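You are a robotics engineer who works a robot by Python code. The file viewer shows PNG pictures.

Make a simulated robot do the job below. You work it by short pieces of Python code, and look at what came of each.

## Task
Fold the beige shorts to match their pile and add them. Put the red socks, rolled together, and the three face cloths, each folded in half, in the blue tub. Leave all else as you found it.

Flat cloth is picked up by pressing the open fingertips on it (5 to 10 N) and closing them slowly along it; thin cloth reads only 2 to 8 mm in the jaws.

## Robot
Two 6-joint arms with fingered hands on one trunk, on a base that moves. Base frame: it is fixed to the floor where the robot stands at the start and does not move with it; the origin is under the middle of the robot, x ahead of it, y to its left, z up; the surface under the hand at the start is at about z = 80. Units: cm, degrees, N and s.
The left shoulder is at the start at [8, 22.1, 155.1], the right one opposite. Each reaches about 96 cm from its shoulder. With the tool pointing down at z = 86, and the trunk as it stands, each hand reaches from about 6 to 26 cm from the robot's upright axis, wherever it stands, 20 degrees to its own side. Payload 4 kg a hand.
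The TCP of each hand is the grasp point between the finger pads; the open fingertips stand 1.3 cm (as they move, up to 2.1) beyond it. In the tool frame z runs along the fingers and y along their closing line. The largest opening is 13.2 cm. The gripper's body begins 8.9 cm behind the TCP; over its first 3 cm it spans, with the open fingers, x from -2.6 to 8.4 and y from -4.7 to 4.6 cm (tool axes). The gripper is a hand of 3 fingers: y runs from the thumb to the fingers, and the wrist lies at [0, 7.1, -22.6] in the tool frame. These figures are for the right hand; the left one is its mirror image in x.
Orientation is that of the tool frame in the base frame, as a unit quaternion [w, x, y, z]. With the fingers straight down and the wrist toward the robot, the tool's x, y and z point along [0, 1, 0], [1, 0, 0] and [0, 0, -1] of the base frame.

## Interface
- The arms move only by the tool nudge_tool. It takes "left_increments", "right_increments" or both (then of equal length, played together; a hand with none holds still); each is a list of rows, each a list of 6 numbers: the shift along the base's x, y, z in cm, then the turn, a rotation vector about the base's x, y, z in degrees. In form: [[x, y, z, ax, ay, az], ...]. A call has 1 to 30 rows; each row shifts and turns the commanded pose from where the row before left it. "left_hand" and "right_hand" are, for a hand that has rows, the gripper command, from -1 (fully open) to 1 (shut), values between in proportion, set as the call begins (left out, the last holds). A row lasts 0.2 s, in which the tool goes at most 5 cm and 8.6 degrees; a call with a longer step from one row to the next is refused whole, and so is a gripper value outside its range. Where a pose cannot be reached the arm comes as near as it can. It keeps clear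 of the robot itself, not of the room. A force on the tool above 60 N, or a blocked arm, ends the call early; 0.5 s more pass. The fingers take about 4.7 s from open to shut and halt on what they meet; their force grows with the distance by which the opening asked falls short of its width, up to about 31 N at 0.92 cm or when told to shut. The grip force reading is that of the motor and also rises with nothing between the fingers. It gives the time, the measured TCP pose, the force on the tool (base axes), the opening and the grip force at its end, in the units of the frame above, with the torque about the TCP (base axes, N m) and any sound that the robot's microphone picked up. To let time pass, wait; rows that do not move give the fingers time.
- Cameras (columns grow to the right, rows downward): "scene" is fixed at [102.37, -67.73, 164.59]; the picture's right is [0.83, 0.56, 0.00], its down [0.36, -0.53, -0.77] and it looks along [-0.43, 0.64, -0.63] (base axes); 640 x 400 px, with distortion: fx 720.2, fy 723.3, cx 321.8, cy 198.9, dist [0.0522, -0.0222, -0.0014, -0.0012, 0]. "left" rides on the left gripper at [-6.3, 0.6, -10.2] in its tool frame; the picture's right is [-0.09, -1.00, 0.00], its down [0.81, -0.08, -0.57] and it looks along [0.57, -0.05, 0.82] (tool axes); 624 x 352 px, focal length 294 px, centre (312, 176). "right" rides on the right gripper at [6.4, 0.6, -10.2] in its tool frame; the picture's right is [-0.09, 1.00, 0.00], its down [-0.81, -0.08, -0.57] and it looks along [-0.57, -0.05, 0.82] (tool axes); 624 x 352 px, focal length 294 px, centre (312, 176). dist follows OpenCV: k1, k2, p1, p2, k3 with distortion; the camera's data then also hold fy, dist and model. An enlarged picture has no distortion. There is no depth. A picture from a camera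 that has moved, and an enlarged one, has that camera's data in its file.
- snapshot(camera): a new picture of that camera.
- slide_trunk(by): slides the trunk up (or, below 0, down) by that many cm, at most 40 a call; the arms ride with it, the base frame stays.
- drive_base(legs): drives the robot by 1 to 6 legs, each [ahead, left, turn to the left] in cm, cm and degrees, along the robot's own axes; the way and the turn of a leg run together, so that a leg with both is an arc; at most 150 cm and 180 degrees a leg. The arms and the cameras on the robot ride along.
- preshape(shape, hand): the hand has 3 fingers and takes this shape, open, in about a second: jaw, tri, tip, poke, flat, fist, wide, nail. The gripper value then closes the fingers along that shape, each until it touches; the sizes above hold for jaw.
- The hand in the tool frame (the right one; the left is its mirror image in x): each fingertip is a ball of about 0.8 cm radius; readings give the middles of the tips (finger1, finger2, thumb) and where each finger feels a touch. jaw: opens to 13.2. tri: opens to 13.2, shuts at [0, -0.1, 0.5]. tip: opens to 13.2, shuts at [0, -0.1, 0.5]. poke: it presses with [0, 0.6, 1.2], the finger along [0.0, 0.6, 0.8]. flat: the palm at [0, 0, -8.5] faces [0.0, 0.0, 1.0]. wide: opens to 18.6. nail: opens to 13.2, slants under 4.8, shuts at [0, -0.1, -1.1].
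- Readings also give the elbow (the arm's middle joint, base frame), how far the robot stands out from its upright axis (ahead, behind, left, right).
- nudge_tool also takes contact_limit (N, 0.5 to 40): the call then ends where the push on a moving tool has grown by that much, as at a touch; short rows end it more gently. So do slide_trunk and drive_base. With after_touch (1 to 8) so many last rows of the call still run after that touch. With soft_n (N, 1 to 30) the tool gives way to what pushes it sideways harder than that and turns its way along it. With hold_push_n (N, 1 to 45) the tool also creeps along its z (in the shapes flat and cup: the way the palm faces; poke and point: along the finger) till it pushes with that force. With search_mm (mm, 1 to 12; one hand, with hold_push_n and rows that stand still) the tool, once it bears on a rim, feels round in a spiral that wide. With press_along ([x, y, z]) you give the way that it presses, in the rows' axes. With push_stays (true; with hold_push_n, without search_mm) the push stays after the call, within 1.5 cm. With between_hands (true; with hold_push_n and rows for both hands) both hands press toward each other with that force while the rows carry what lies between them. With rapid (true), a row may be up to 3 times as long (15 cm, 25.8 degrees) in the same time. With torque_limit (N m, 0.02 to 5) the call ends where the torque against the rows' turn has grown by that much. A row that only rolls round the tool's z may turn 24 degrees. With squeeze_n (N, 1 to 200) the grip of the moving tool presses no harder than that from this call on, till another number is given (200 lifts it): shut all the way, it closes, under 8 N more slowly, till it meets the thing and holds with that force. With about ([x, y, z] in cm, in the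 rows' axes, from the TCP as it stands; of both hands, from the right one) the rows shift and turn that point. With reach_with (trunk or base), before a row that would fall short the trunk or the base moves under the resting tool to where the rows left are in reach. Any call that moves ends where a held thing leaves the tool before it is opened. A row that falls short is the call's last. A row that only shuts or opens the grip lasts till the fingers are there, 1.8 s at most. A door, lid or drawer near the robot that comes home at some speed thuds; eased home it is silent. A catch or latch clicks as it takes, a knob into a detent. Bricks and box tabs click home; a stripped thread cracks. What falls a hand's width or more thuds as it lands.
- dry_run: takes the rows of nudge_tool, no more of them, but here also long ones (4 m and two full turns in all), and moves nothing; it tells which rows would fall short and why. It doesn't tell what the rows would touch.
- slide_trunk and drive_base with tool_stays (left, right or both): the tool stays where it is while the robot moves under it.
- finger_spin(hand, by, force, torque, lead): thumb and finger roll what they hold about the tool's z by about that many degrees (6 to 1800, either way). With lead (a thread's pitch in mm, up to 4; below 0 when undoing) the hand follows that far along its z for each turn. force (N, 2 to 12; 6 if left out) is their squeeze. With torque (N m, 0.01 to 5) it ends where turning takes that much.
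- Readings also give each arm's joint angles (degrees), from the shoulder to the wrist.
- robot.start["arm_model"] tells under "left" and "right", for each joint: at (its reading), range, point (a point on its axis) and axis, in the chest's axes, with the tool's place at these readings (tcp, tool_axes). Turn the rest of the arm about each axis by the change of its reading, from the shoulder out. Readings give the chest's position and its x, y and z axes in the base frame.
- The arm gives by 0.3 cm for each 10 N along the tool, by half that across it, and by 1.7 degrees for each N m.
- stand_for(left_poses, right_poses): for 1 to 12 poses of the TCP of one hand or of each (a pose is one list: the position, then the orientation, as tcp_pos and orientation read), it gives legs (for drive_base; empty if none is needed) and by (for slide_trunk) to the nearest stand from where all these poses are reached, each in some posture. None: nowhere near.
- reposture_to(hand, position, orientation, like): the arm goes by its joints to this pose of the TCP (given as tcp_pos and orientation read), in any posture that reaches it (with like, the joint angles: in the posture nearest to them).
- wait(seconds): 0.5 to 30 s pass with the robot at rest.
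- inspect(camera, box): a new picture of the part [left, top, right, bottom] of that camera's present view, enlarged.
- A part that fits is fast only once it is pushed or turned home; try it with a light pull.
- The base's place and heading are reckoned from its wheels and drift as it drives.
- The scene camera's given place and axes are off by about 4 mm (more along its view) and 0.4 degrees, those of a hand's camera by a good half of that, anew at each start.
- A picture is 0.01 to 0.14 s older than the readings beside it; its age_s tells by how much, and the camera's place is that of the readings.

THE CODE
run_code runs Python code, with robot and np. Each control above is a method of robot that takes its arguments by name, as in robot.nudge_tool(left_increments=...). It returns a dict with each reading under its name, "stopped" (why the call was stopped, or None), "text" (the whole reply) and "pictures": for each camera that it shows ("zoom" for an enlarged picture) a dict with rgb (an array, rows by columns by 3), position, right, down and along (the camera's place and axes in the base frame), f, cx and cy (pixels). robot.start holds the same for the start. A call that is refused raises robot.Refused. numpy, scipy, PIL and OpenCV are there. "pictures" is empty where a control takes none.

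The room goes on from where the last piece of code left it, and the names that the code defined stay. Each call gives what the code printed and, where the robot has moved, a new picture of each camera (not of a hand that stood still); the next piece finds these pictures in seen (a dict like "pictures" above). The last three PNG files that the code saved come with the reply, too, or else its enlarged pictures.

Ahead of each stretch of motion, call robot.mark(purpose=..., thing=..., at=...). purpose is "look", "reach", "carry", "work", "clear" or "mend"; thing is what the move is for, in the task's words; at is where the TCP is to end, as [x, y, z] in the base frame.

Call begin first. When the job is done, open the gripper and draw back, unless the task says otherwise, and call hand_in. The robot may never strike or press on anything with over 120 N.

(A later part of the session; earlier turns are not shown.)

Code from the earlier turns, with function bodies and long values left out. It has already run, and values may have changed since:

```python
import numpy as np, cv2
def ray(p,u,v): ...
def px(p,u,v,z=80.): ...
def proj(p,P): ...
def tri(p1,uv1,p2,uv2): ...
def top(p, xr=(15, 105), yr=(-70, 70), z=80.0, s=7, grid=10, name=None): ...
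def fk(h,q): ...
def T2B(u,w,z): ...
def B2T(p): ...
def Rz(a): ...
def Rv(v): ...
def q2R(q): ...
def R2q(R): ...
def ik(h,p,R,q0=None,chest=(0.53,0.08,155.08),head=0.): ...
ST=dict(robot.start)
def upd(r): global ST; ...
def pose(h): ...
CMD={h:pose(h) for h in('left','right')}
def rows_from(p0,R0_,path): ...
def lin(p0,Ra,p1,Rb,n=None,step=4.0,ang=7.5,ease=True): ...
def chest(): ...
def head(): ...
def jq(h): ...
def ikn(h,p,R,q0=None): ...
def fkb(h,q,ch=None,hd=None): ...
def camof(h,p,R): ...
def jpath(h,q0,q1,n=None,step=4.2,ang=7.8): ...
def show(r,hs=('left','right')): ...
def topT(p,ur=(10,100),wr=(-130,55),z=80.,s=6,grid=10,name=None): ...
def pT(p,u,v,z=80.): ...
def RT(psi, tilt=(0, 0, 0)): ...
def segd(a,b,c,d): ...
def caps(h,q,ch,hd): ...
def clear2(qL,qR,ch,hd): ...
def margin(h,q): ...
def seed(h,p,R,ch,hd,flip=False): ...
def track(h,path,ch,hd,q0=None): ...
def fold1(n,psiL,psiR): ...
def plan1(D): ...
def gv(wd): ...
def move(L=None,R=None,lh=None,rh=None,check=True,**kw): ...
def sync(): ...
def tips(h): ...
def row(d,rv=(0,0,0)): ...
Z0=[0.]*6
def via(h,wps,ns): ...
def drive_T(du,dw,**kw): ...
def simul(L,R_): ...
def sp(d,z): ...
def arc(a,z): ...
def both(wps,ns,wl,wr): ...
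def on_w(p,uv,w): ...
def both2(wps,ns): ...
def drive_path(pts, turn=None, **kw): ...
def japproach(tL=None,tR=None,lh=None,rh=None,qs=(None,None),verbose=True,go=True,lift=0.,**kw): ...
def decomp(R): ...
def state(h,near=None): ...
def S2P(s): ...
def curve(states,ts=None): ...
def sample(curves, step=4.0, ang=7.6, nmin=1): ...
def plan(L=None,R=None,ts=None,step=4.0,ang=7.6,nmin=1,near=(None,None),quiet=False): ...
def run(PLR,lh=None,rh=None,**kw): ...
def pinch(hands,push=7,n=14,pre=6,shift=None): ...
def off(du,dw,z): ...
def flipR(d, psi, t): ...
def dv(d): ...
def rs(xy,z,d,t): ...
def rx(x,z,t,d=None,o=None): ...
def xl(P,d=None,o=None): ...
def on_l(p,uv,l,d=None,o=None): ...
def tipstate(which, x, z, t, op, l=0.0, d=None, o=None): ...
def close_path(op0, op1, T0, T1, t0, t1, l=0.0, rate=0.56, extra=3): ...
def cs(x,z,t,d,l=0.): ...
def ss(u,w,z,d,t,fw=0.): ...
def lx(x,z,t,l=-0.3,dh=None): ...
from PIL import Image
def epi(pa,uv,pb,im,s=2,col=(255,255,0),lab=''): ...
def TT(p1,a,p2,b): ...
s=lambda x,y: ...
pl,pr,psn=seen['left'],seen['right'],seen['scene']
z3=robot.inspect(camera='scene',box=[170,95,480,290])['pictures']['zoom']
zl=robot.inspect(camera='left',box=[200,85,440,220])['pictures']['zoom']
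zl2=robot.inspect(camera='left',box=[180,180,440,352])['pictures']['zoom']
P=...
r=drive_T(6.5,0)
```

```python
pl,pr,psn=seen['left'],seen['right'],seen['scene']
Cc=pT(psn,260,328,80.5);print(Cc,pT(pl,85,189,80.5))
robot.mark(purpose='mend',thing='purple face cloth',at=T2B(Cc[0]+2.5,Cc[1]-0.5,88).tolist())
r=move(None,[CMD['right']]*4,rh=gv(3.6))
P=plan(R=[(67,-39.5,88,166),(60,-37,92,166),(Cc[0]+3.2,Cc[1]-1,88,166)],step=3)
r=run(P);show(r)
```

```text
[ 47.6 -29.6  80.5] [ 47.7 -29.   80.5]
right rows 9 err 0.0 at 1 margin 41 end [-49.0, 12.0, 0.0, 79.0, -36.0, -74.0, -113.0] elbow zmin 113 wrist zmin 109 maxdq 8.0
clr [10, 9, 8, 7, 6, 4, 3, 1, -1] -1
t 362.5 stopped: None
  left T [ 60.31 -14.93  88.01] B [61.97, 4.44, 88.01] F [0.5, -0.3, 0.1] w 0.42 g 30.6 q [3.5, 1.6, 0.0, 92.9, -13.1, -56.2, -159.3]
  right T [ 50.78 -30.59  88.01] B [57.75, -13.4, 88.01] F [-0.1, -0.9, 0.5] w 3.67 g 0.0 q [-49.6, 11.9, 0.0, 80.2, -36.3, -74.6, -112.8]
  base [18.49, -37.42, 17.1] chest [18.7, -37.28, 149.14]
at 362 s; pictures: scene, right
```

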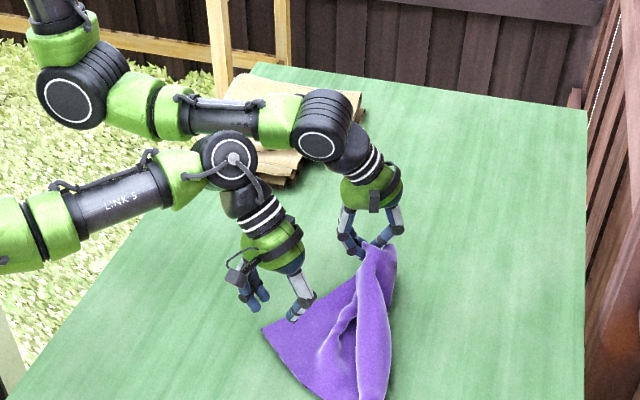

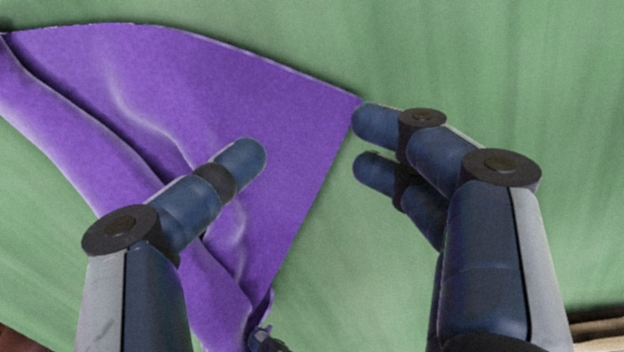

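```python
pr,psn=seen['right'],seen['scene']
z3=robot.inspect(camera='scene',box=[230,225,510,400])['pictures']['zoom']
zr=robot.inspect(camera='right',box=[150,215,390,352])['pictures']['zoom']
Image.fromarray(z3['rgb']).resize((1280,800),Image.LANCZOS).save('a.png')
Image.fromarray(zr['rgb']).resize((1248,704),Image.LANCZOS).save('b.png')
ims=[topT(p,(42,77),(-46,-4),80.5,s=14,grid=5) for p in (pr,z3)]
Image.fromarray(np.hstack(ims)).save('c.png')
print(pT(pr,363,98,80.5))
```

```text
[ 47.9 -29.4  80.5]
at 362 s; pictures: a.png, b.png, c.png
```

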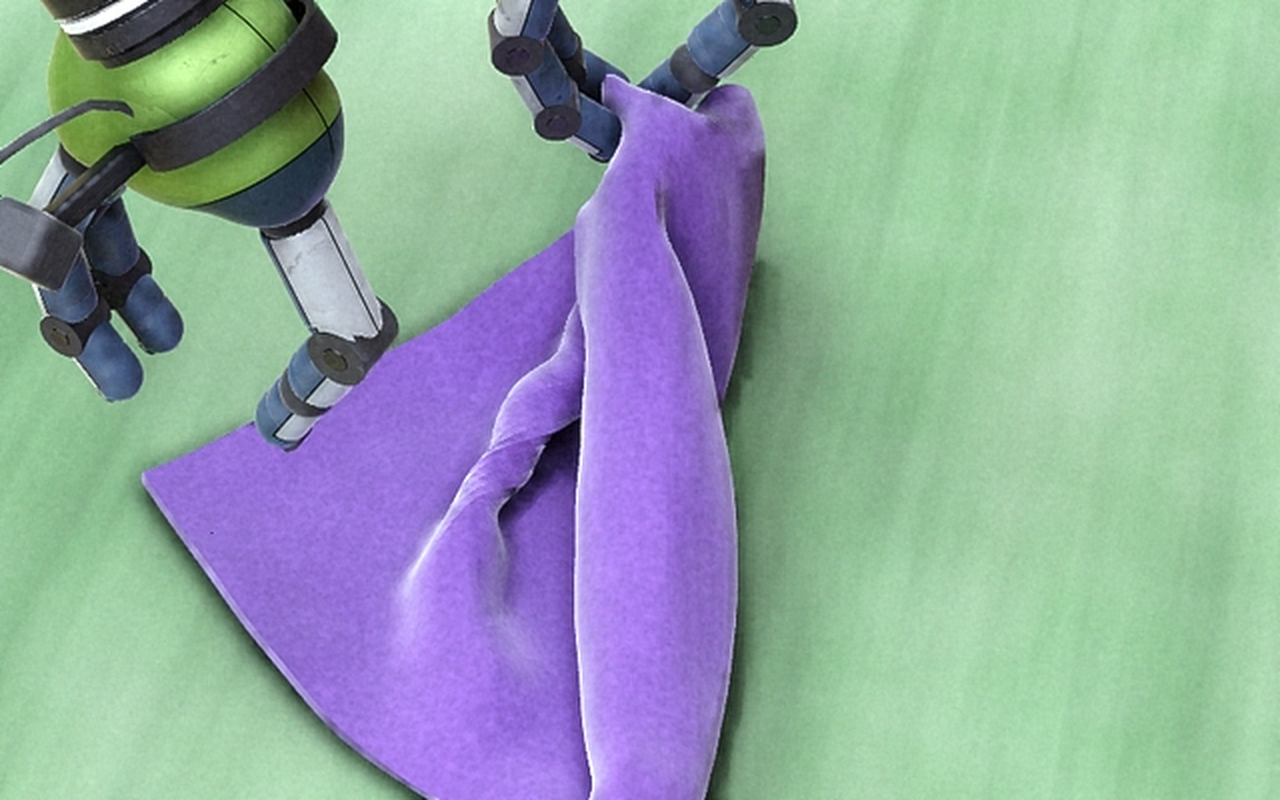

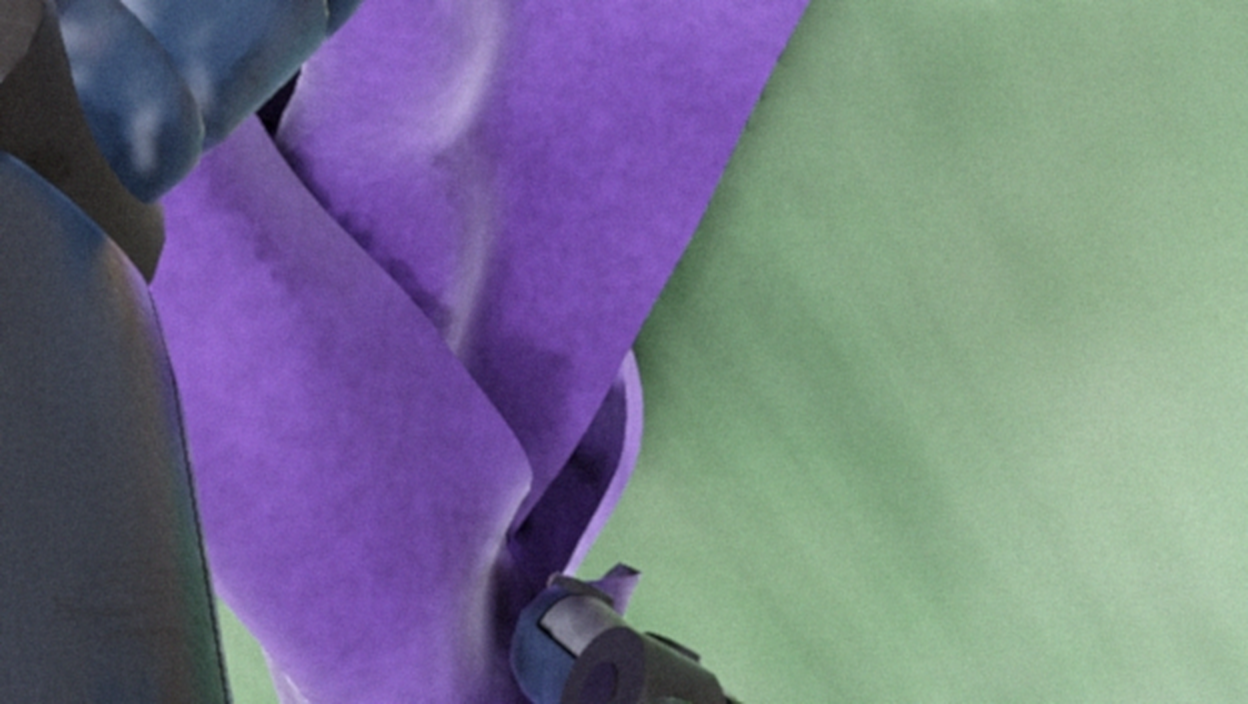

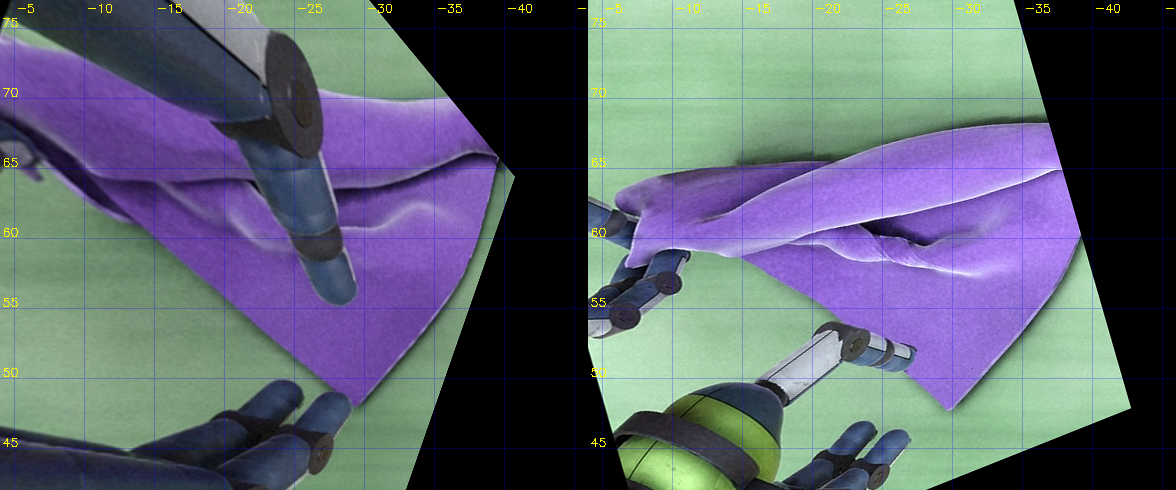

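```python
robot.mark(purpose='mend',thing='purple face cloth',at=T2B(51.3,-29.5,81.7).tolist())
P=plan(R=[(51.3,-29.6,82.5,172)],step=1.5)
r=run(P,rh=gv(3.0));show(r,('right',))
r=pinch(['right'],push=7,n=9,pre=4);show(r)
```

```text
right rows 4 err 0.0 at 0 margin 44 end [-49.0, 15.0, 0.0, 67.0, -37.0, -62.0, -111.0] elbow zmin 113 wrist zmin 105 maxdq 4.0
clr [-1, 0, 0, 0] 0
t 363.8 stopped: None
  right T [ 51.34 -29.64  82.5 ] B [57.99, -12.32, 82.5] F [-0.2, 0.2, 0.6] w 2.95 g 0.2 q [-49.6, 14.1, 0.0, 67.7, -37.8, -62.9, -110.8]
  base [18.49, -37.42, 17.1] chest [18.7, -37.26, 149.14]
pressed at {'right': 81.7} [[-1.2, -0.1, 6.2]]
t 368.7 stopped: None
  left T [ 60.29 -14.92  88.03] B [61.95, 4.44, 88.03] F [0.6, 0.2, -0.1] w 0.4 g 31.0 q [3.5, 1.6, 0.0, 92.9, -13.1, -56.2, -159.3]
  right T [ 51.31 -29.62  81.53] B [57.95, -12.32, 81.53] F [-1.0, 0.0, 2.4] w 0.0 g 31.5 q [-49.6, 14.6, 0.0, 65.4, -38.4, -61.4, -109.4]
  base [18.49, -37.42, 17.1] chest [18.66, -37.28, 149.14]
at 369 s; pictures: scene, right
```

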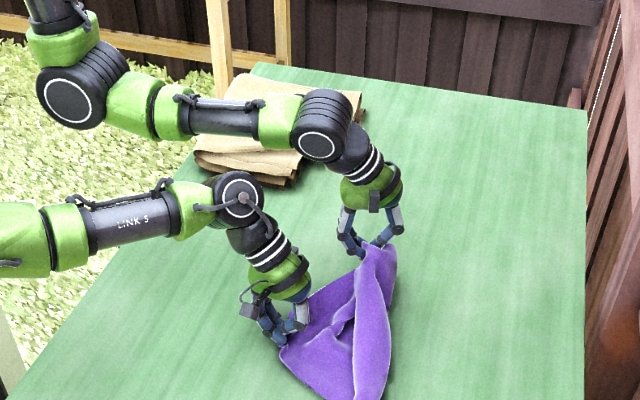

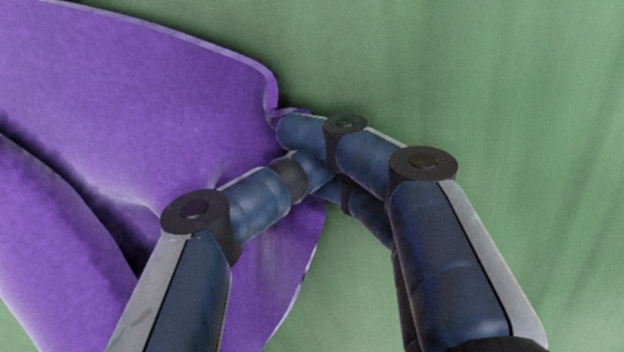

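```python
print(ST['right_fingertips'],r['text'])
zr=robot.inspect(camera='right',box=[220,70,420,230])['pictures']['zoom']
z3=robot.inspect(camera='scene',box=[240,300,340,380])['pictures']['zoom']
Image.fromarray(zr['rgb']).resize((1248,704),Image.LANCZOS).save('a.png')
Image.fromarray(z3['rgb']).save('b.png')
```

```text
[[1.16, -0.41, 0.14], [-1.19, 0.07, 0.34], [0.02, 0.62, -0.08]] time_s: 368.7
left_tcp_pos: [61.95, 4.44, 88.03]
left_orientation: [0.0, 0.899, -0.438, 0.002]
left_contact_force: [0.6, 0.2, -0.1]
left_mean force: [0.71, -0.18, 0.02]
left_wrist_torque: [-0.06, 0.12, 0.0]
left_gripper_width: 0.4
left_grip_force: 31.0
left_shape: jaw
left_fingertips: [[-1.17, 0.65, 0.44], [1.22, 0.87, 0.43], [-0.02, -0.9, 0.29]]
left_joint angles: [3.5, 1.6, 0.0, 92.9, -13.1, -56.2, -159.3]
left_elbow: [24.0, -12.3, 111.8]
right_tcp_pos: [57.95, -12.32, 81.53]
right_orientation: [-0.002, 0.765, -0.644, 0.002]
right_contact_force: [-1.0, 0.0, 2.4]
right_mean force: [-0.95, -0.14, 2.78]
right_wrist_torque: [0.01, -0.06, 0.01]
right_gripper_width: 0.0
right_grip_force: 31.5
right_shape: jaw
right_fingertips: [[1.16, -0.41, 0.14], [-1.19, 0.07, 0.34], [0.02, 0.62, -0.08]]
right_joint angles: [-49.6, 14.6, 0.0, 65.4, -38.4, -61.4, -109.4]
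right_elbow: [37.8, -44.1, 113.8]
right joints allow a turn about the tool's z of: [80.0, -40.0]
trunk travel left (down, up): [-74.4, 9.6]
robot x, y, heading: [18.49, -37.42, 17.1]
stands out: [60.0, 29.0, 36.0, 32.0]
chest position: [18.66, -37.28, 149.14]
chest axes: [[0.9542, 0.299, -0.0017], [-0.299, 0.9542, -0.0009], [0.0014, 0.0014, 1.0]]
at 371 s; pictures: a.png, b.png
```

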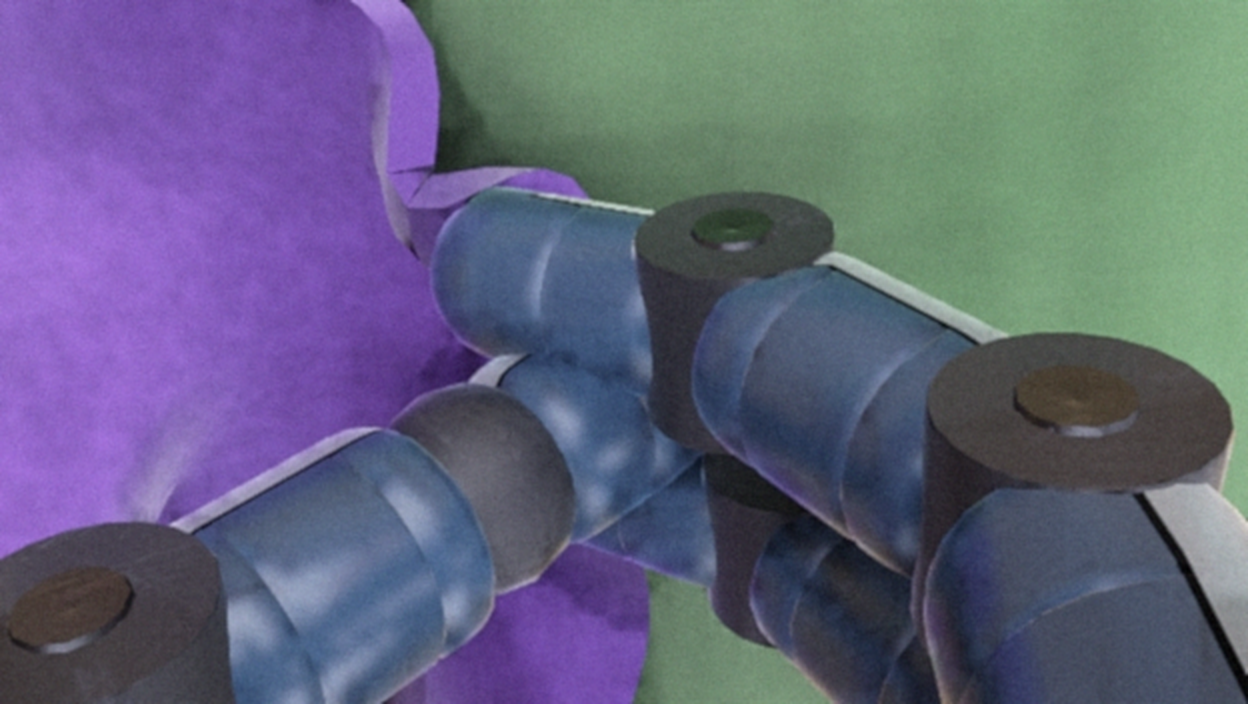

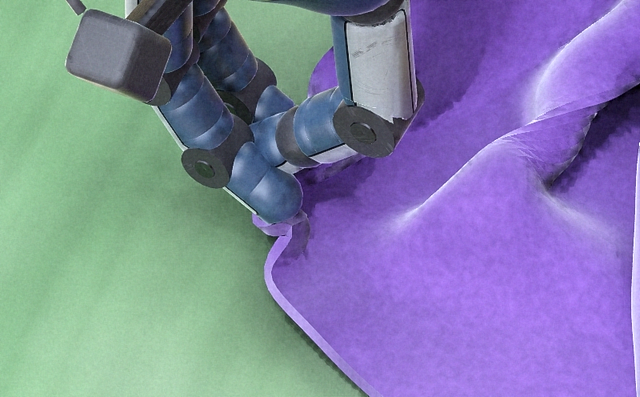

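```python
robot.mark(purpose='mend',thing='purple face cloth',at=T2B(73.5,-6,88).tolist())
r=upd(robot.nudge_tool(right_increments=[Z0]*3,hold_push_n=13,push_stays=True));sync();show(r,('right',))
P=plan(L=[(73.5,-6.2,88,-156)],step=0.8)
r=run(P,contact_limit=7);show(r)
```

```text
t 371.9 stopped: None
  right T [ 51.28 -29.56  81.29] B [57.91, -12.27, 81.29] F [-2.8, -1.7, 10.4] w 0.0 g 31.1 q [-49.7, 14.9, 0.0, 64.5, -38.7, -60.8, -108.9]
  base [18.48, -37.43, 17.1] chest [18.56, -37.37, 149.16]
left rows 20 err 0.0 at 15 margin 10 end [12.0, 27.0, 0.0, 57.0, -12.0, -46.0, -162.0] elbow zmin 112 wrist zmin 111 maxdq 2.0
clr [1, 1, 2, 2, 2, 2, 3, 3, 3, 3, 4, 4, 4, 5, 5, 5, 6, 6, 7, 7] 7
t 375.1 stopped: stopped in row 9 (left hand): the force on the tool changed by as much as was asked; the commanded pose now lies on the row's line, as far along as the tool got
  left T [ 64.88 -12.06  87.88] B [65.43, 8.58, 87.88] F [-0.8, -2.7, -1.9] w 0.38 g 31.0 q [6.8, 9.3, 0.0, 83.4, -11.6, -54.0, -161.3]
  right T [ 51.53 -29.32  81.07] B [58.07, -11.96, 81.07] F [2.2, 4.4, 11.7] w 0.0 g 31.1 q [-49.6, 15.3, 0.0, 63.5, -38.7, -60.1, -108.6]
  base [18.49, -37.42, 17.1] chest [18.63, -37.31, 149.15]
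at 375 s; pictures: scene, right, left
```

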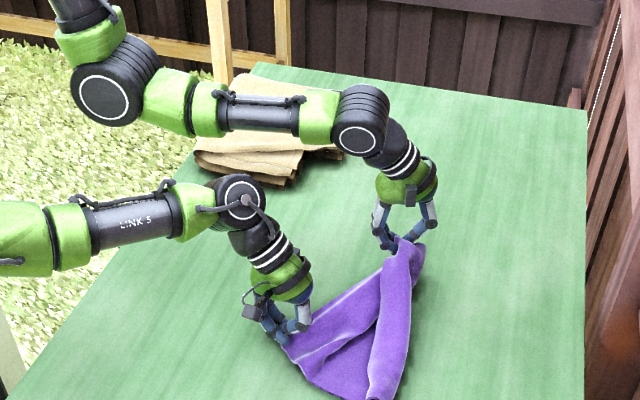

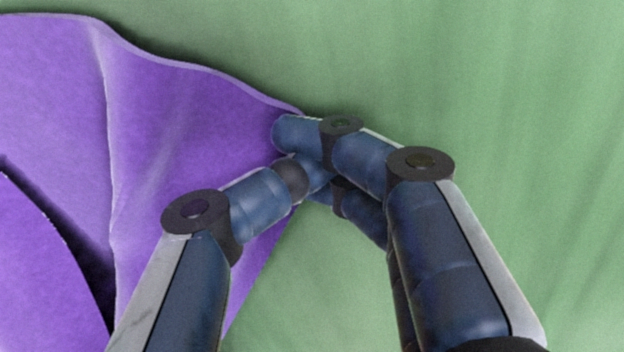

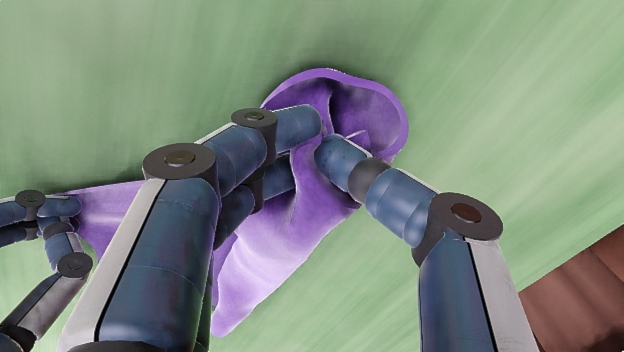

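```python
z3=robot.inspect(camera='scene',box=[330,220,450,320])['pictures']['zoom']
zl=robot.inspect(camera='left',box=[240,55,440,235])['pictures']['zoom']
zr=robot.inspect(camera='right',box=[60,230,280,352])['pictures']['zoom']
Image.fromarray(z3['rgb']).resize((1280,800),Image.LANCZOS).save('a.png')
Image.fromarray(zl['rgb']).resize((1248,704),Image.LANCZOS).save('b.png')
Image.fromarray(zr['rgb']).save('c.png')
```

```text
at 375 s; pictures: a.png, b.png, c.png
```

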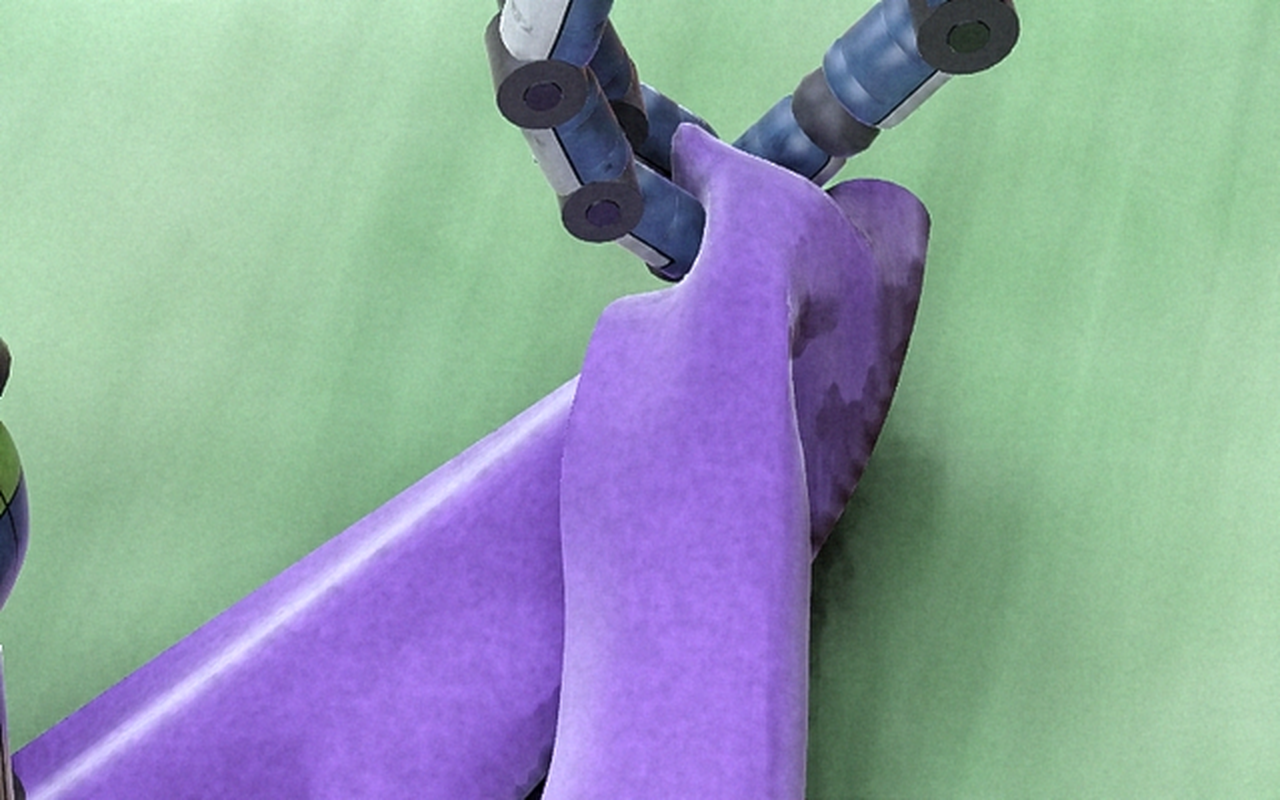

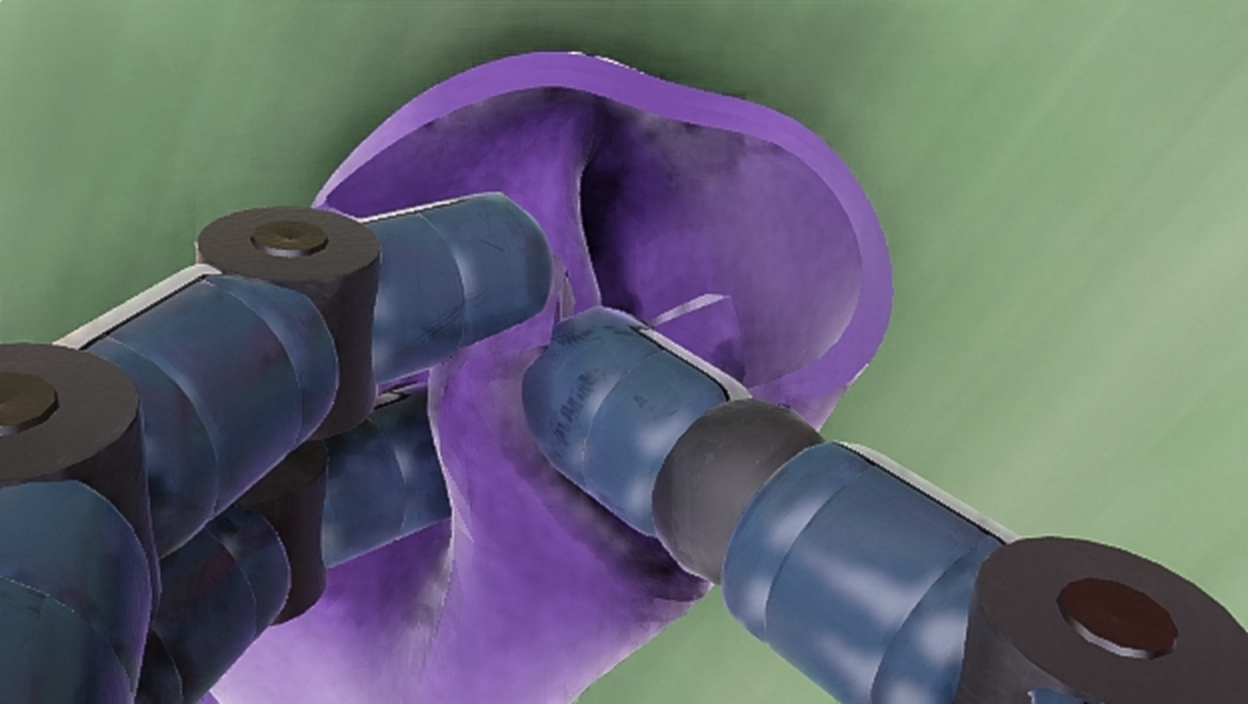

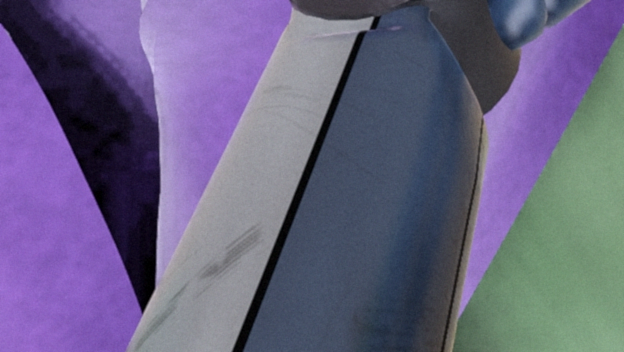

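```python
robot.mark(purpose='mend',thing='purple face cloth',at=T2B(73.5,-6,88).tolist())
r=upd(robot.nudge_tool(right_increments=[Z0]*3,hold_push_n=20,push_stays=True));sync();show(r,('right',))
P=plan(L=[(72.5,-5.2,89,-156)],step=0.4,quiet=True)
r=run(P,contact_limit=12);show(r)
```

```text
t 376.0 stopped: None
  right T [ 51.54 -29.31  81.02] B [58.08, -11.95, 81.02] F [-0.6, 2.5, 20.5] w 0.0 g 30.5 q [-49.5, 15.4, 0.0, 63.2, -38.8, -59.8, -108.4]
  base [18.48, -37.42, 17.1] chest [18.52, -37.37, 149.16]
t 378.2 stopped: stopped in row 8 (left hand): the force on the tool changed by as much as was asked; the commanded pose now lies on the row's line, as far along as the tool got
  left T [ 66.06 -10.78  87.67] B [66.16, 10.16, 87.67] F [-2.6, -6.3, -1.8] w 0.35 g 30.9 q [8.1, 12.2, 0.0, 79.3, -10.9, -53.9, -162.5]
  right T [ 51.86 -29.02  81.  ] B [58.29, -11.57, 81.0] F [3.4, 7.6, 20.0] w 0.0 g 31.0 q [-49.5, 15.8, 0.0, 62.6, -39.0, -59.3, -108.0]
  base [18.49, -37.42, 17.1] chest [18.59, -37.31, 149.16]
at 378 s; pictures: scene, right, left
```

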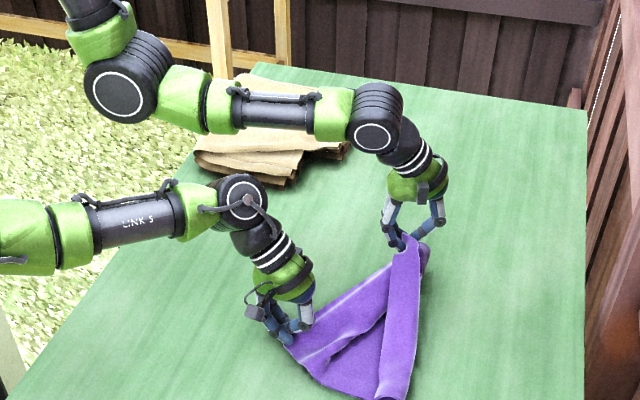

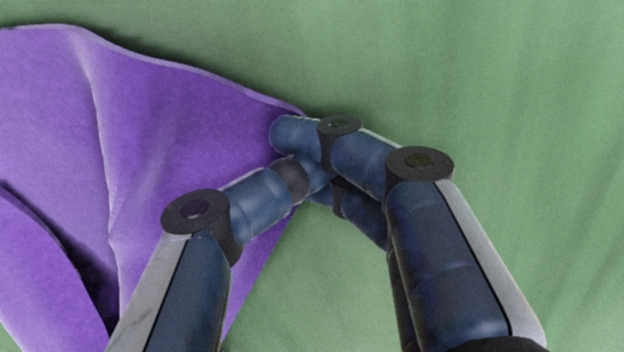

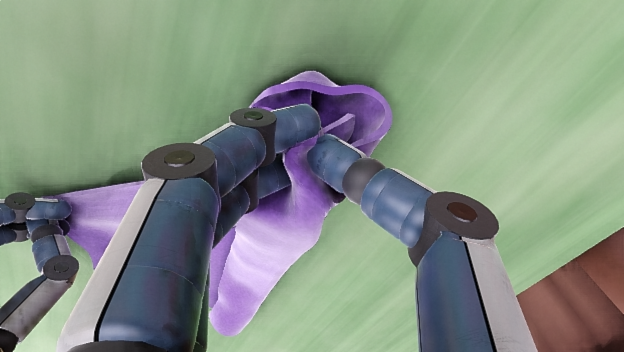

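```python
z3=robot.inspect(camera='scene',box=[340,220,450,300])['pictures']['zoom']
zl=robot.inspect(camera='left',box=[240,55,420,215])['pictures']['zoom']
Image.fromarray(z3['rgb']).resize((1280,800),Image.LANCZOS).save('a.png')
Image.fromarray(zl['rgb']).resize((1248,704),Image.LANCZOS).save('b.png')
print(ST['left_fingertips'])
```

```text
[[-1.12, 0.63, 0.61], [1.17, 1.3, 0.57], [-0.01, -0.6, 0.13]]
at 378 s; pictures: a.png, b.png
```

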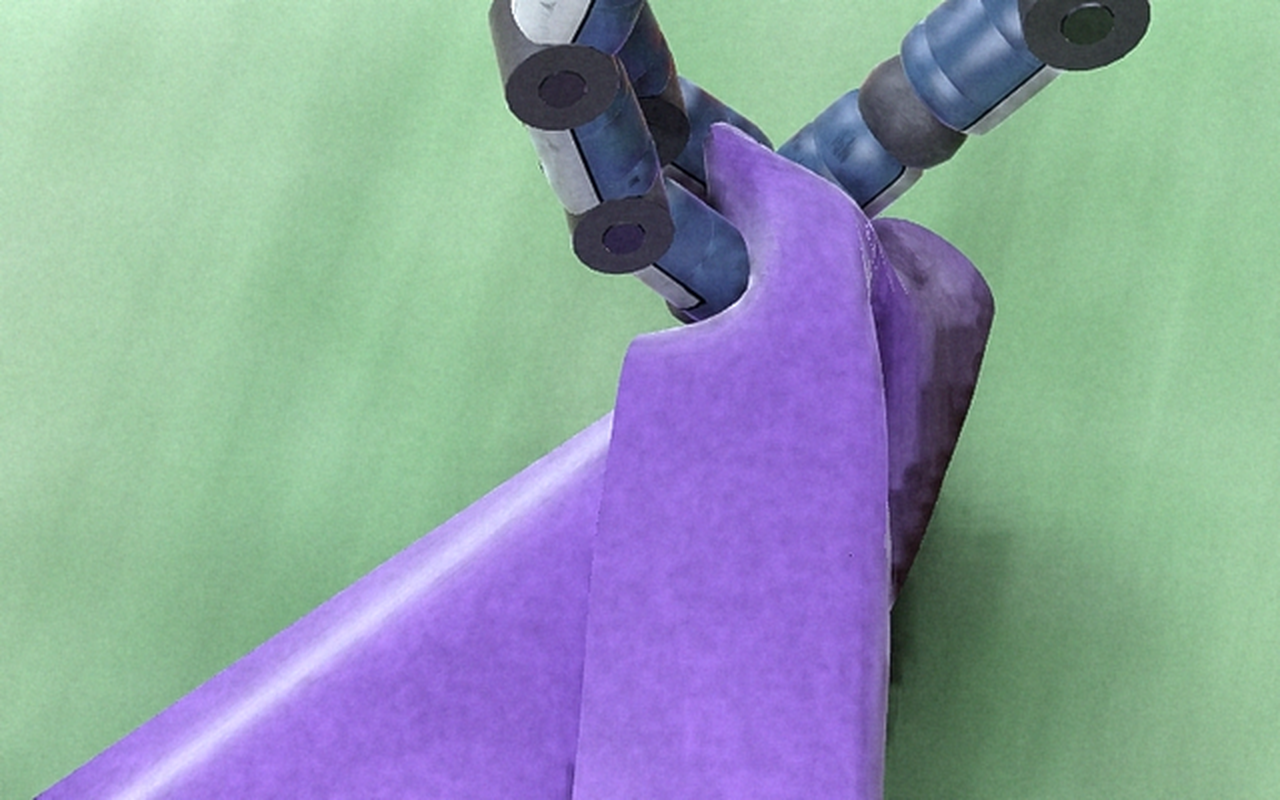

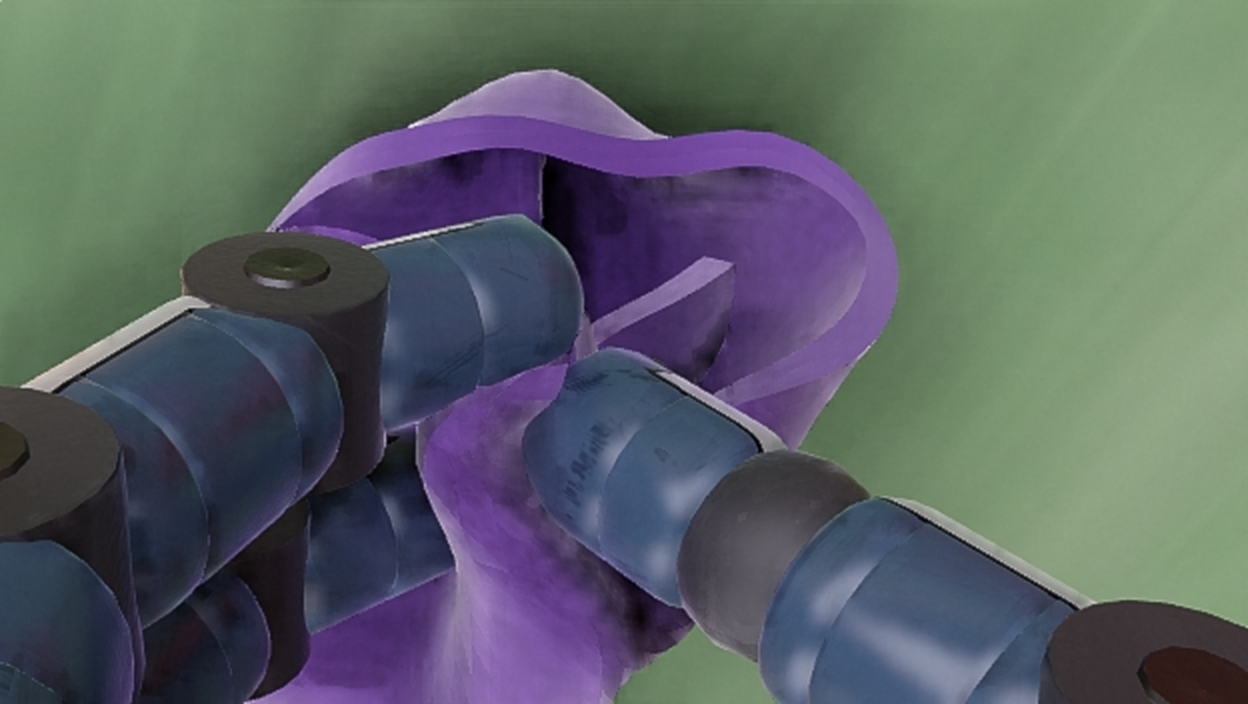

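```python
robot.mark(purpose='mend',thing='purple face cloth',at=T2B(72,-5.5,88).tolist())
r=move([CMD['left']]*3,None,lh=1,squeeze_n=4);show(r);print(ST['left_fingertips'])
P=plan(L=[(70.5,-6.6,88.5,-156)],step=0.4,quiet=True)
r=run(P,contact_limit=9);show(r);print(ST['left_fingertips'])
```

```text
t 380.1 stopped: None
  left T [ 66.4  -10.72  87.91] B [66.46, 10.32, 87.91] F [-0.1, 0.5, 0.2] w 0.3 g 3.9 q [8.1, 12.5, 0.0, 79.3, -11.2, -53.8, -162.1]
  right T [ 51.77 -29.09  80.99] B [58.23, -11.67, 80.99] F [3.1, 5.2, 21.6] w 0.0 g 30.8 q [-49.5, 15.7, 0.0, 62.8, -39.0, -59.4, -108.1]
  base [18.49, -37.42, 17.1] chest [18.59, -37.28, 149.15]
[[-1.17, 0.7, 0.59], [1.23, 1.2, 0.41], [0.01, -0.8, 0.34]]
t 383.7 stopped: None
  left T [70.56 -6.54 88.5 ] B [69.13, 15.59, 88.5] F [0.5, -0.5, -0.7] w 0.3 g 3.9 q [11.9, 20.0, 0.0, 69.5, -10.2, -50.4, -163.7]
  right T [ 51.71 -29.16  80.99] B [58.19, -11.75, 80.99] F [2.9, 5.3, 19.9] w 0.0 g 30.7 q [-49.5, 15.5, 0.0, 63.1, -38.9, -59.6, -108.2]
  base [18.49, -37.42, 17.1] chest [18.62, -37.25, 149.15]
[[-1.17, 0.7, 0.59], [1.23, 1.2, 0.41], [0.01, -0.8, 0.34]]
at 384 s; pictures: scene, left
```

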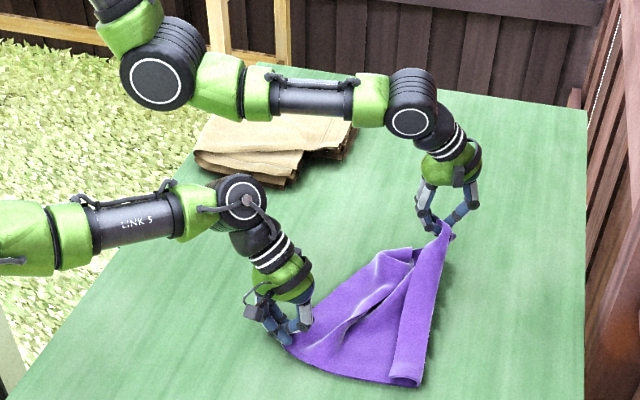

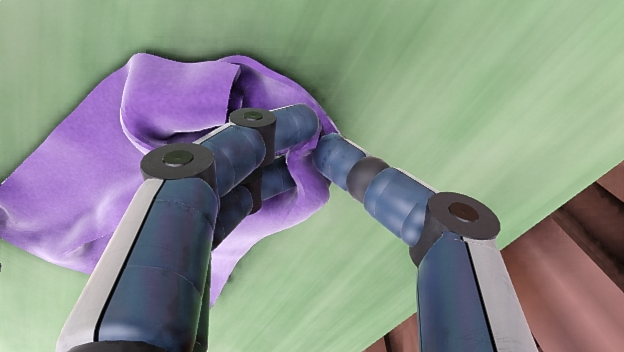

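```python
z3=robot.inspect(camera='scene',box=[260,215,500,400])['pictures']['zoom']
z4=robot.inspect(camera='scene',box=[365,345,455,400])['pictures']['zoom']
Image.fromarray(z3['rgb']).resize((1280,800),Image.LANCZOS).save('a.png')
Image.fromarray(z4['rgb']).save('b.png')
pl=seen['left']
ims=[topT(p,(42,80),(-42,0),80.5,s=14,grid=5) for p in (pl,z3)]
Image.fromarray(np.hstack(ims)).save('c.png')
```

```text
at 384 s; pictures: a.png, b.png, c.png
```

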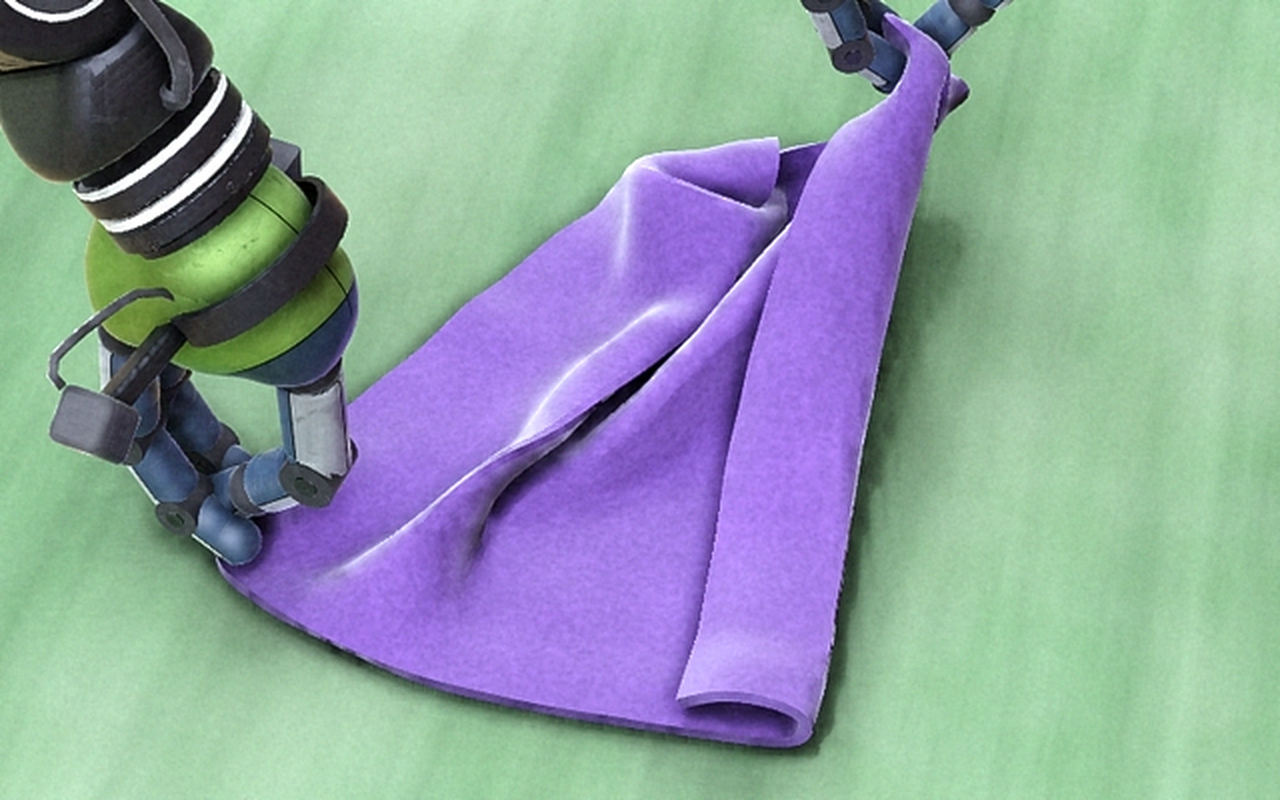

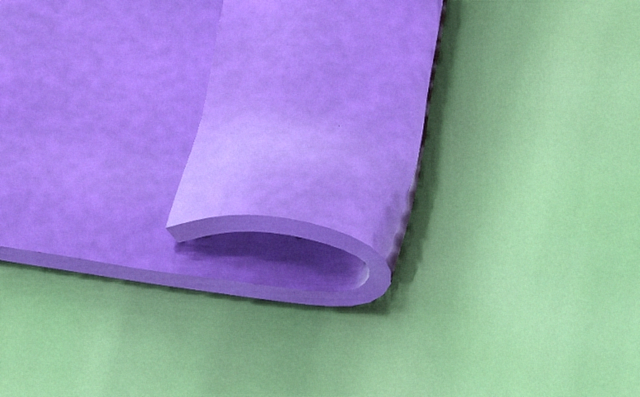

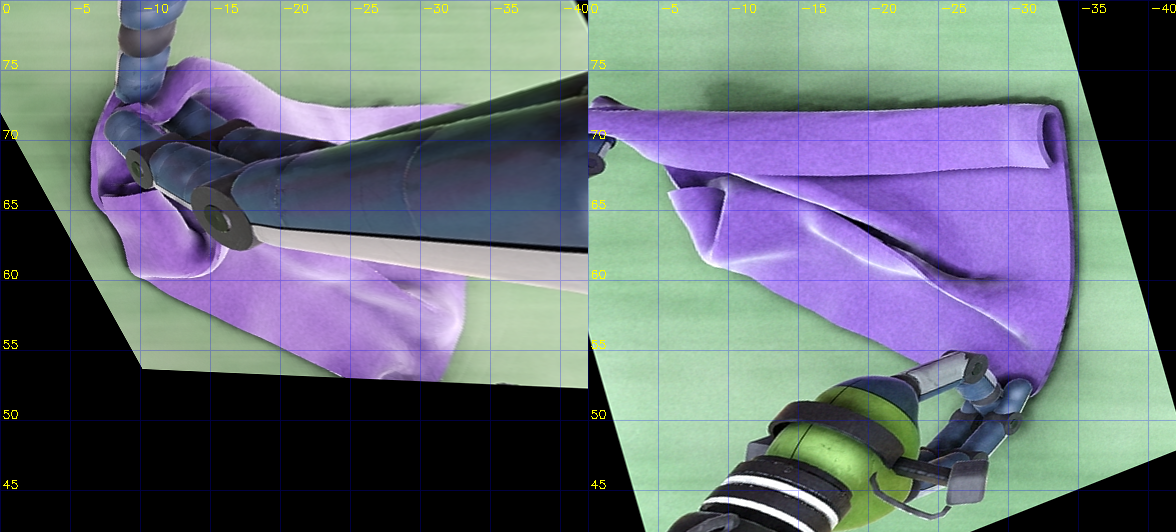

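```python
for (lw,rw,ru) in [(-12,-32,43.5),(-12,-35,45.5),(-10,-33,45.5)]:
    print(lw,rw,ru)
    P=plan(L=[(70.5,lw,85,-156)],R=[(ru,rw,81.5,172)],step=1.5)
```

```text
-12 -32 43.5
left rows 6 err 0.0 at 5 margin 10 end [6.0, 21.0, 0.0, 62.0, -17.0, -46.0, -153.0] elbow zmin 115 wrist zmin 108 maxdq 2.0
right rows 6 err 0.0 at 2 margin 48 end [-55.0, 4.0, 0.0, 79.0, -38.0, -67.0, -107.0] elbow zmin 112 wrist zmin 104 maxdq 3.0
clr [6, 6, 5, 5, 5, 5] 5
-12 -35 45.5
left rows 6 err 0.0 at 5 margin 10 end [6.0, 21.0, 0.0, 62.0, -17.0, -46.0, -153.0] elbow zmin 115 wrist zmin 108 maxdq 2.0
right rows 6 err 0.0 at 5 margin 51 end [-50.0, 2.0, 0.0, 81.0, -37.0, -64.0, -112.0] elbow zmin 112 wrist zmin 104 maxdq 4.0
clr [6, 6, 7, 7, 7, 7] 7
-10 -33 45.5
left rows 5 err 0.0 at 3 margin 10 end [8.0, 21.0, 0.0, 62.0, -15.0, -45.0, -156.0] elbow zmin 116 wrist zmin 108 maxdq 3.0
right rows 5 err 0.0 at 2 margin 50 end [-52.0, 4.0, 0.0, 78.0, -37.0, -65.0, -110.0] elbow zmin 112 wrist zmin 104 maxdq 3.0
clr [6, 6, 6, 6, 7] 7
at 384 s; pictures: none, as the robot has not moved
```

```python
robot.mark(purpose='mend',thing='purple face cloth',at=T2B(43.5,-31.5,81.5).tolist())
P=plan(L=[(70.5,-7.2,88,-156),(70.5,-11.7,85,-156)],R=[(51.2,-29.4,81.5,172),(43.8,-31.4,81.5,172)],ts=[0.15,1],step=1.0,quiet=True)
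r=run(P,lh=1,squeeze_n=200);show(r)
```

```text
t 386.1 stopped: None
  left T [ 70.49 -11.71  84.99] B [70.66, 10.65, 84.99] F [-0.4, 0.6, 0.1] w 0.33 g 30.8 q [5.9, 20.1, 0.0, 63.7, -16.8, -46.8, -153.7]
  right T [ 43.68 -31.71  81.03] B [51.34, -16.66, 81.03] F [2.6, 1.8, 12.1] w 0.0 g 30.9 q [-55.7, 4.2, 0.0, 78.0, -38.5, -67.1, -106.3]
  base [18.49, -37.42, 17.1] chest [18.69, -37.29, 149.15]
at 386 s; pictures: scene, right, left
```

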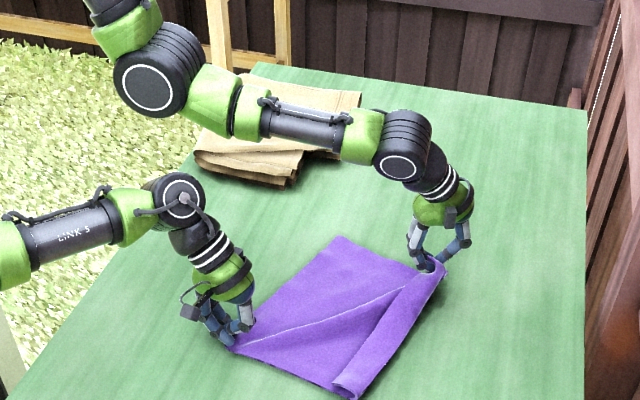

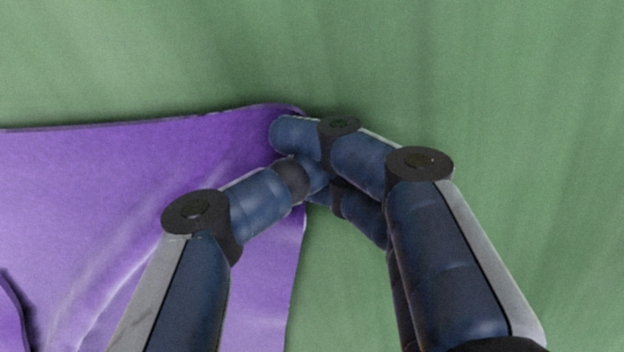

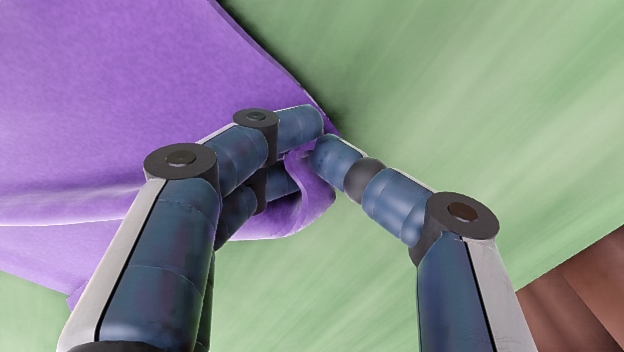

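```python
z3=robot.inspect(camera='scene',box=[190,215,480,400])['pictures']['zoom']
z4=robot.inspect(camera='scene',box=[305,345,395,400])['pictures']['zoom']
Image.fromarray(z3['rgb']).resize((1280,800),Image.LANCZOS).save('a.png')
Image.fromarray(z4['rgb']).save('b.png')
pl,pr=seen['left'],seen['right']
ims=[topT(p,(36,78),(-42,2),80.5,s=11,grid=5) for p in (pl,z3,pr)]
Image.fromarray(np.hstack(ims)).save('c.png')
```

```text
at 386 s; pictures: a.png, b.png, c.png
```

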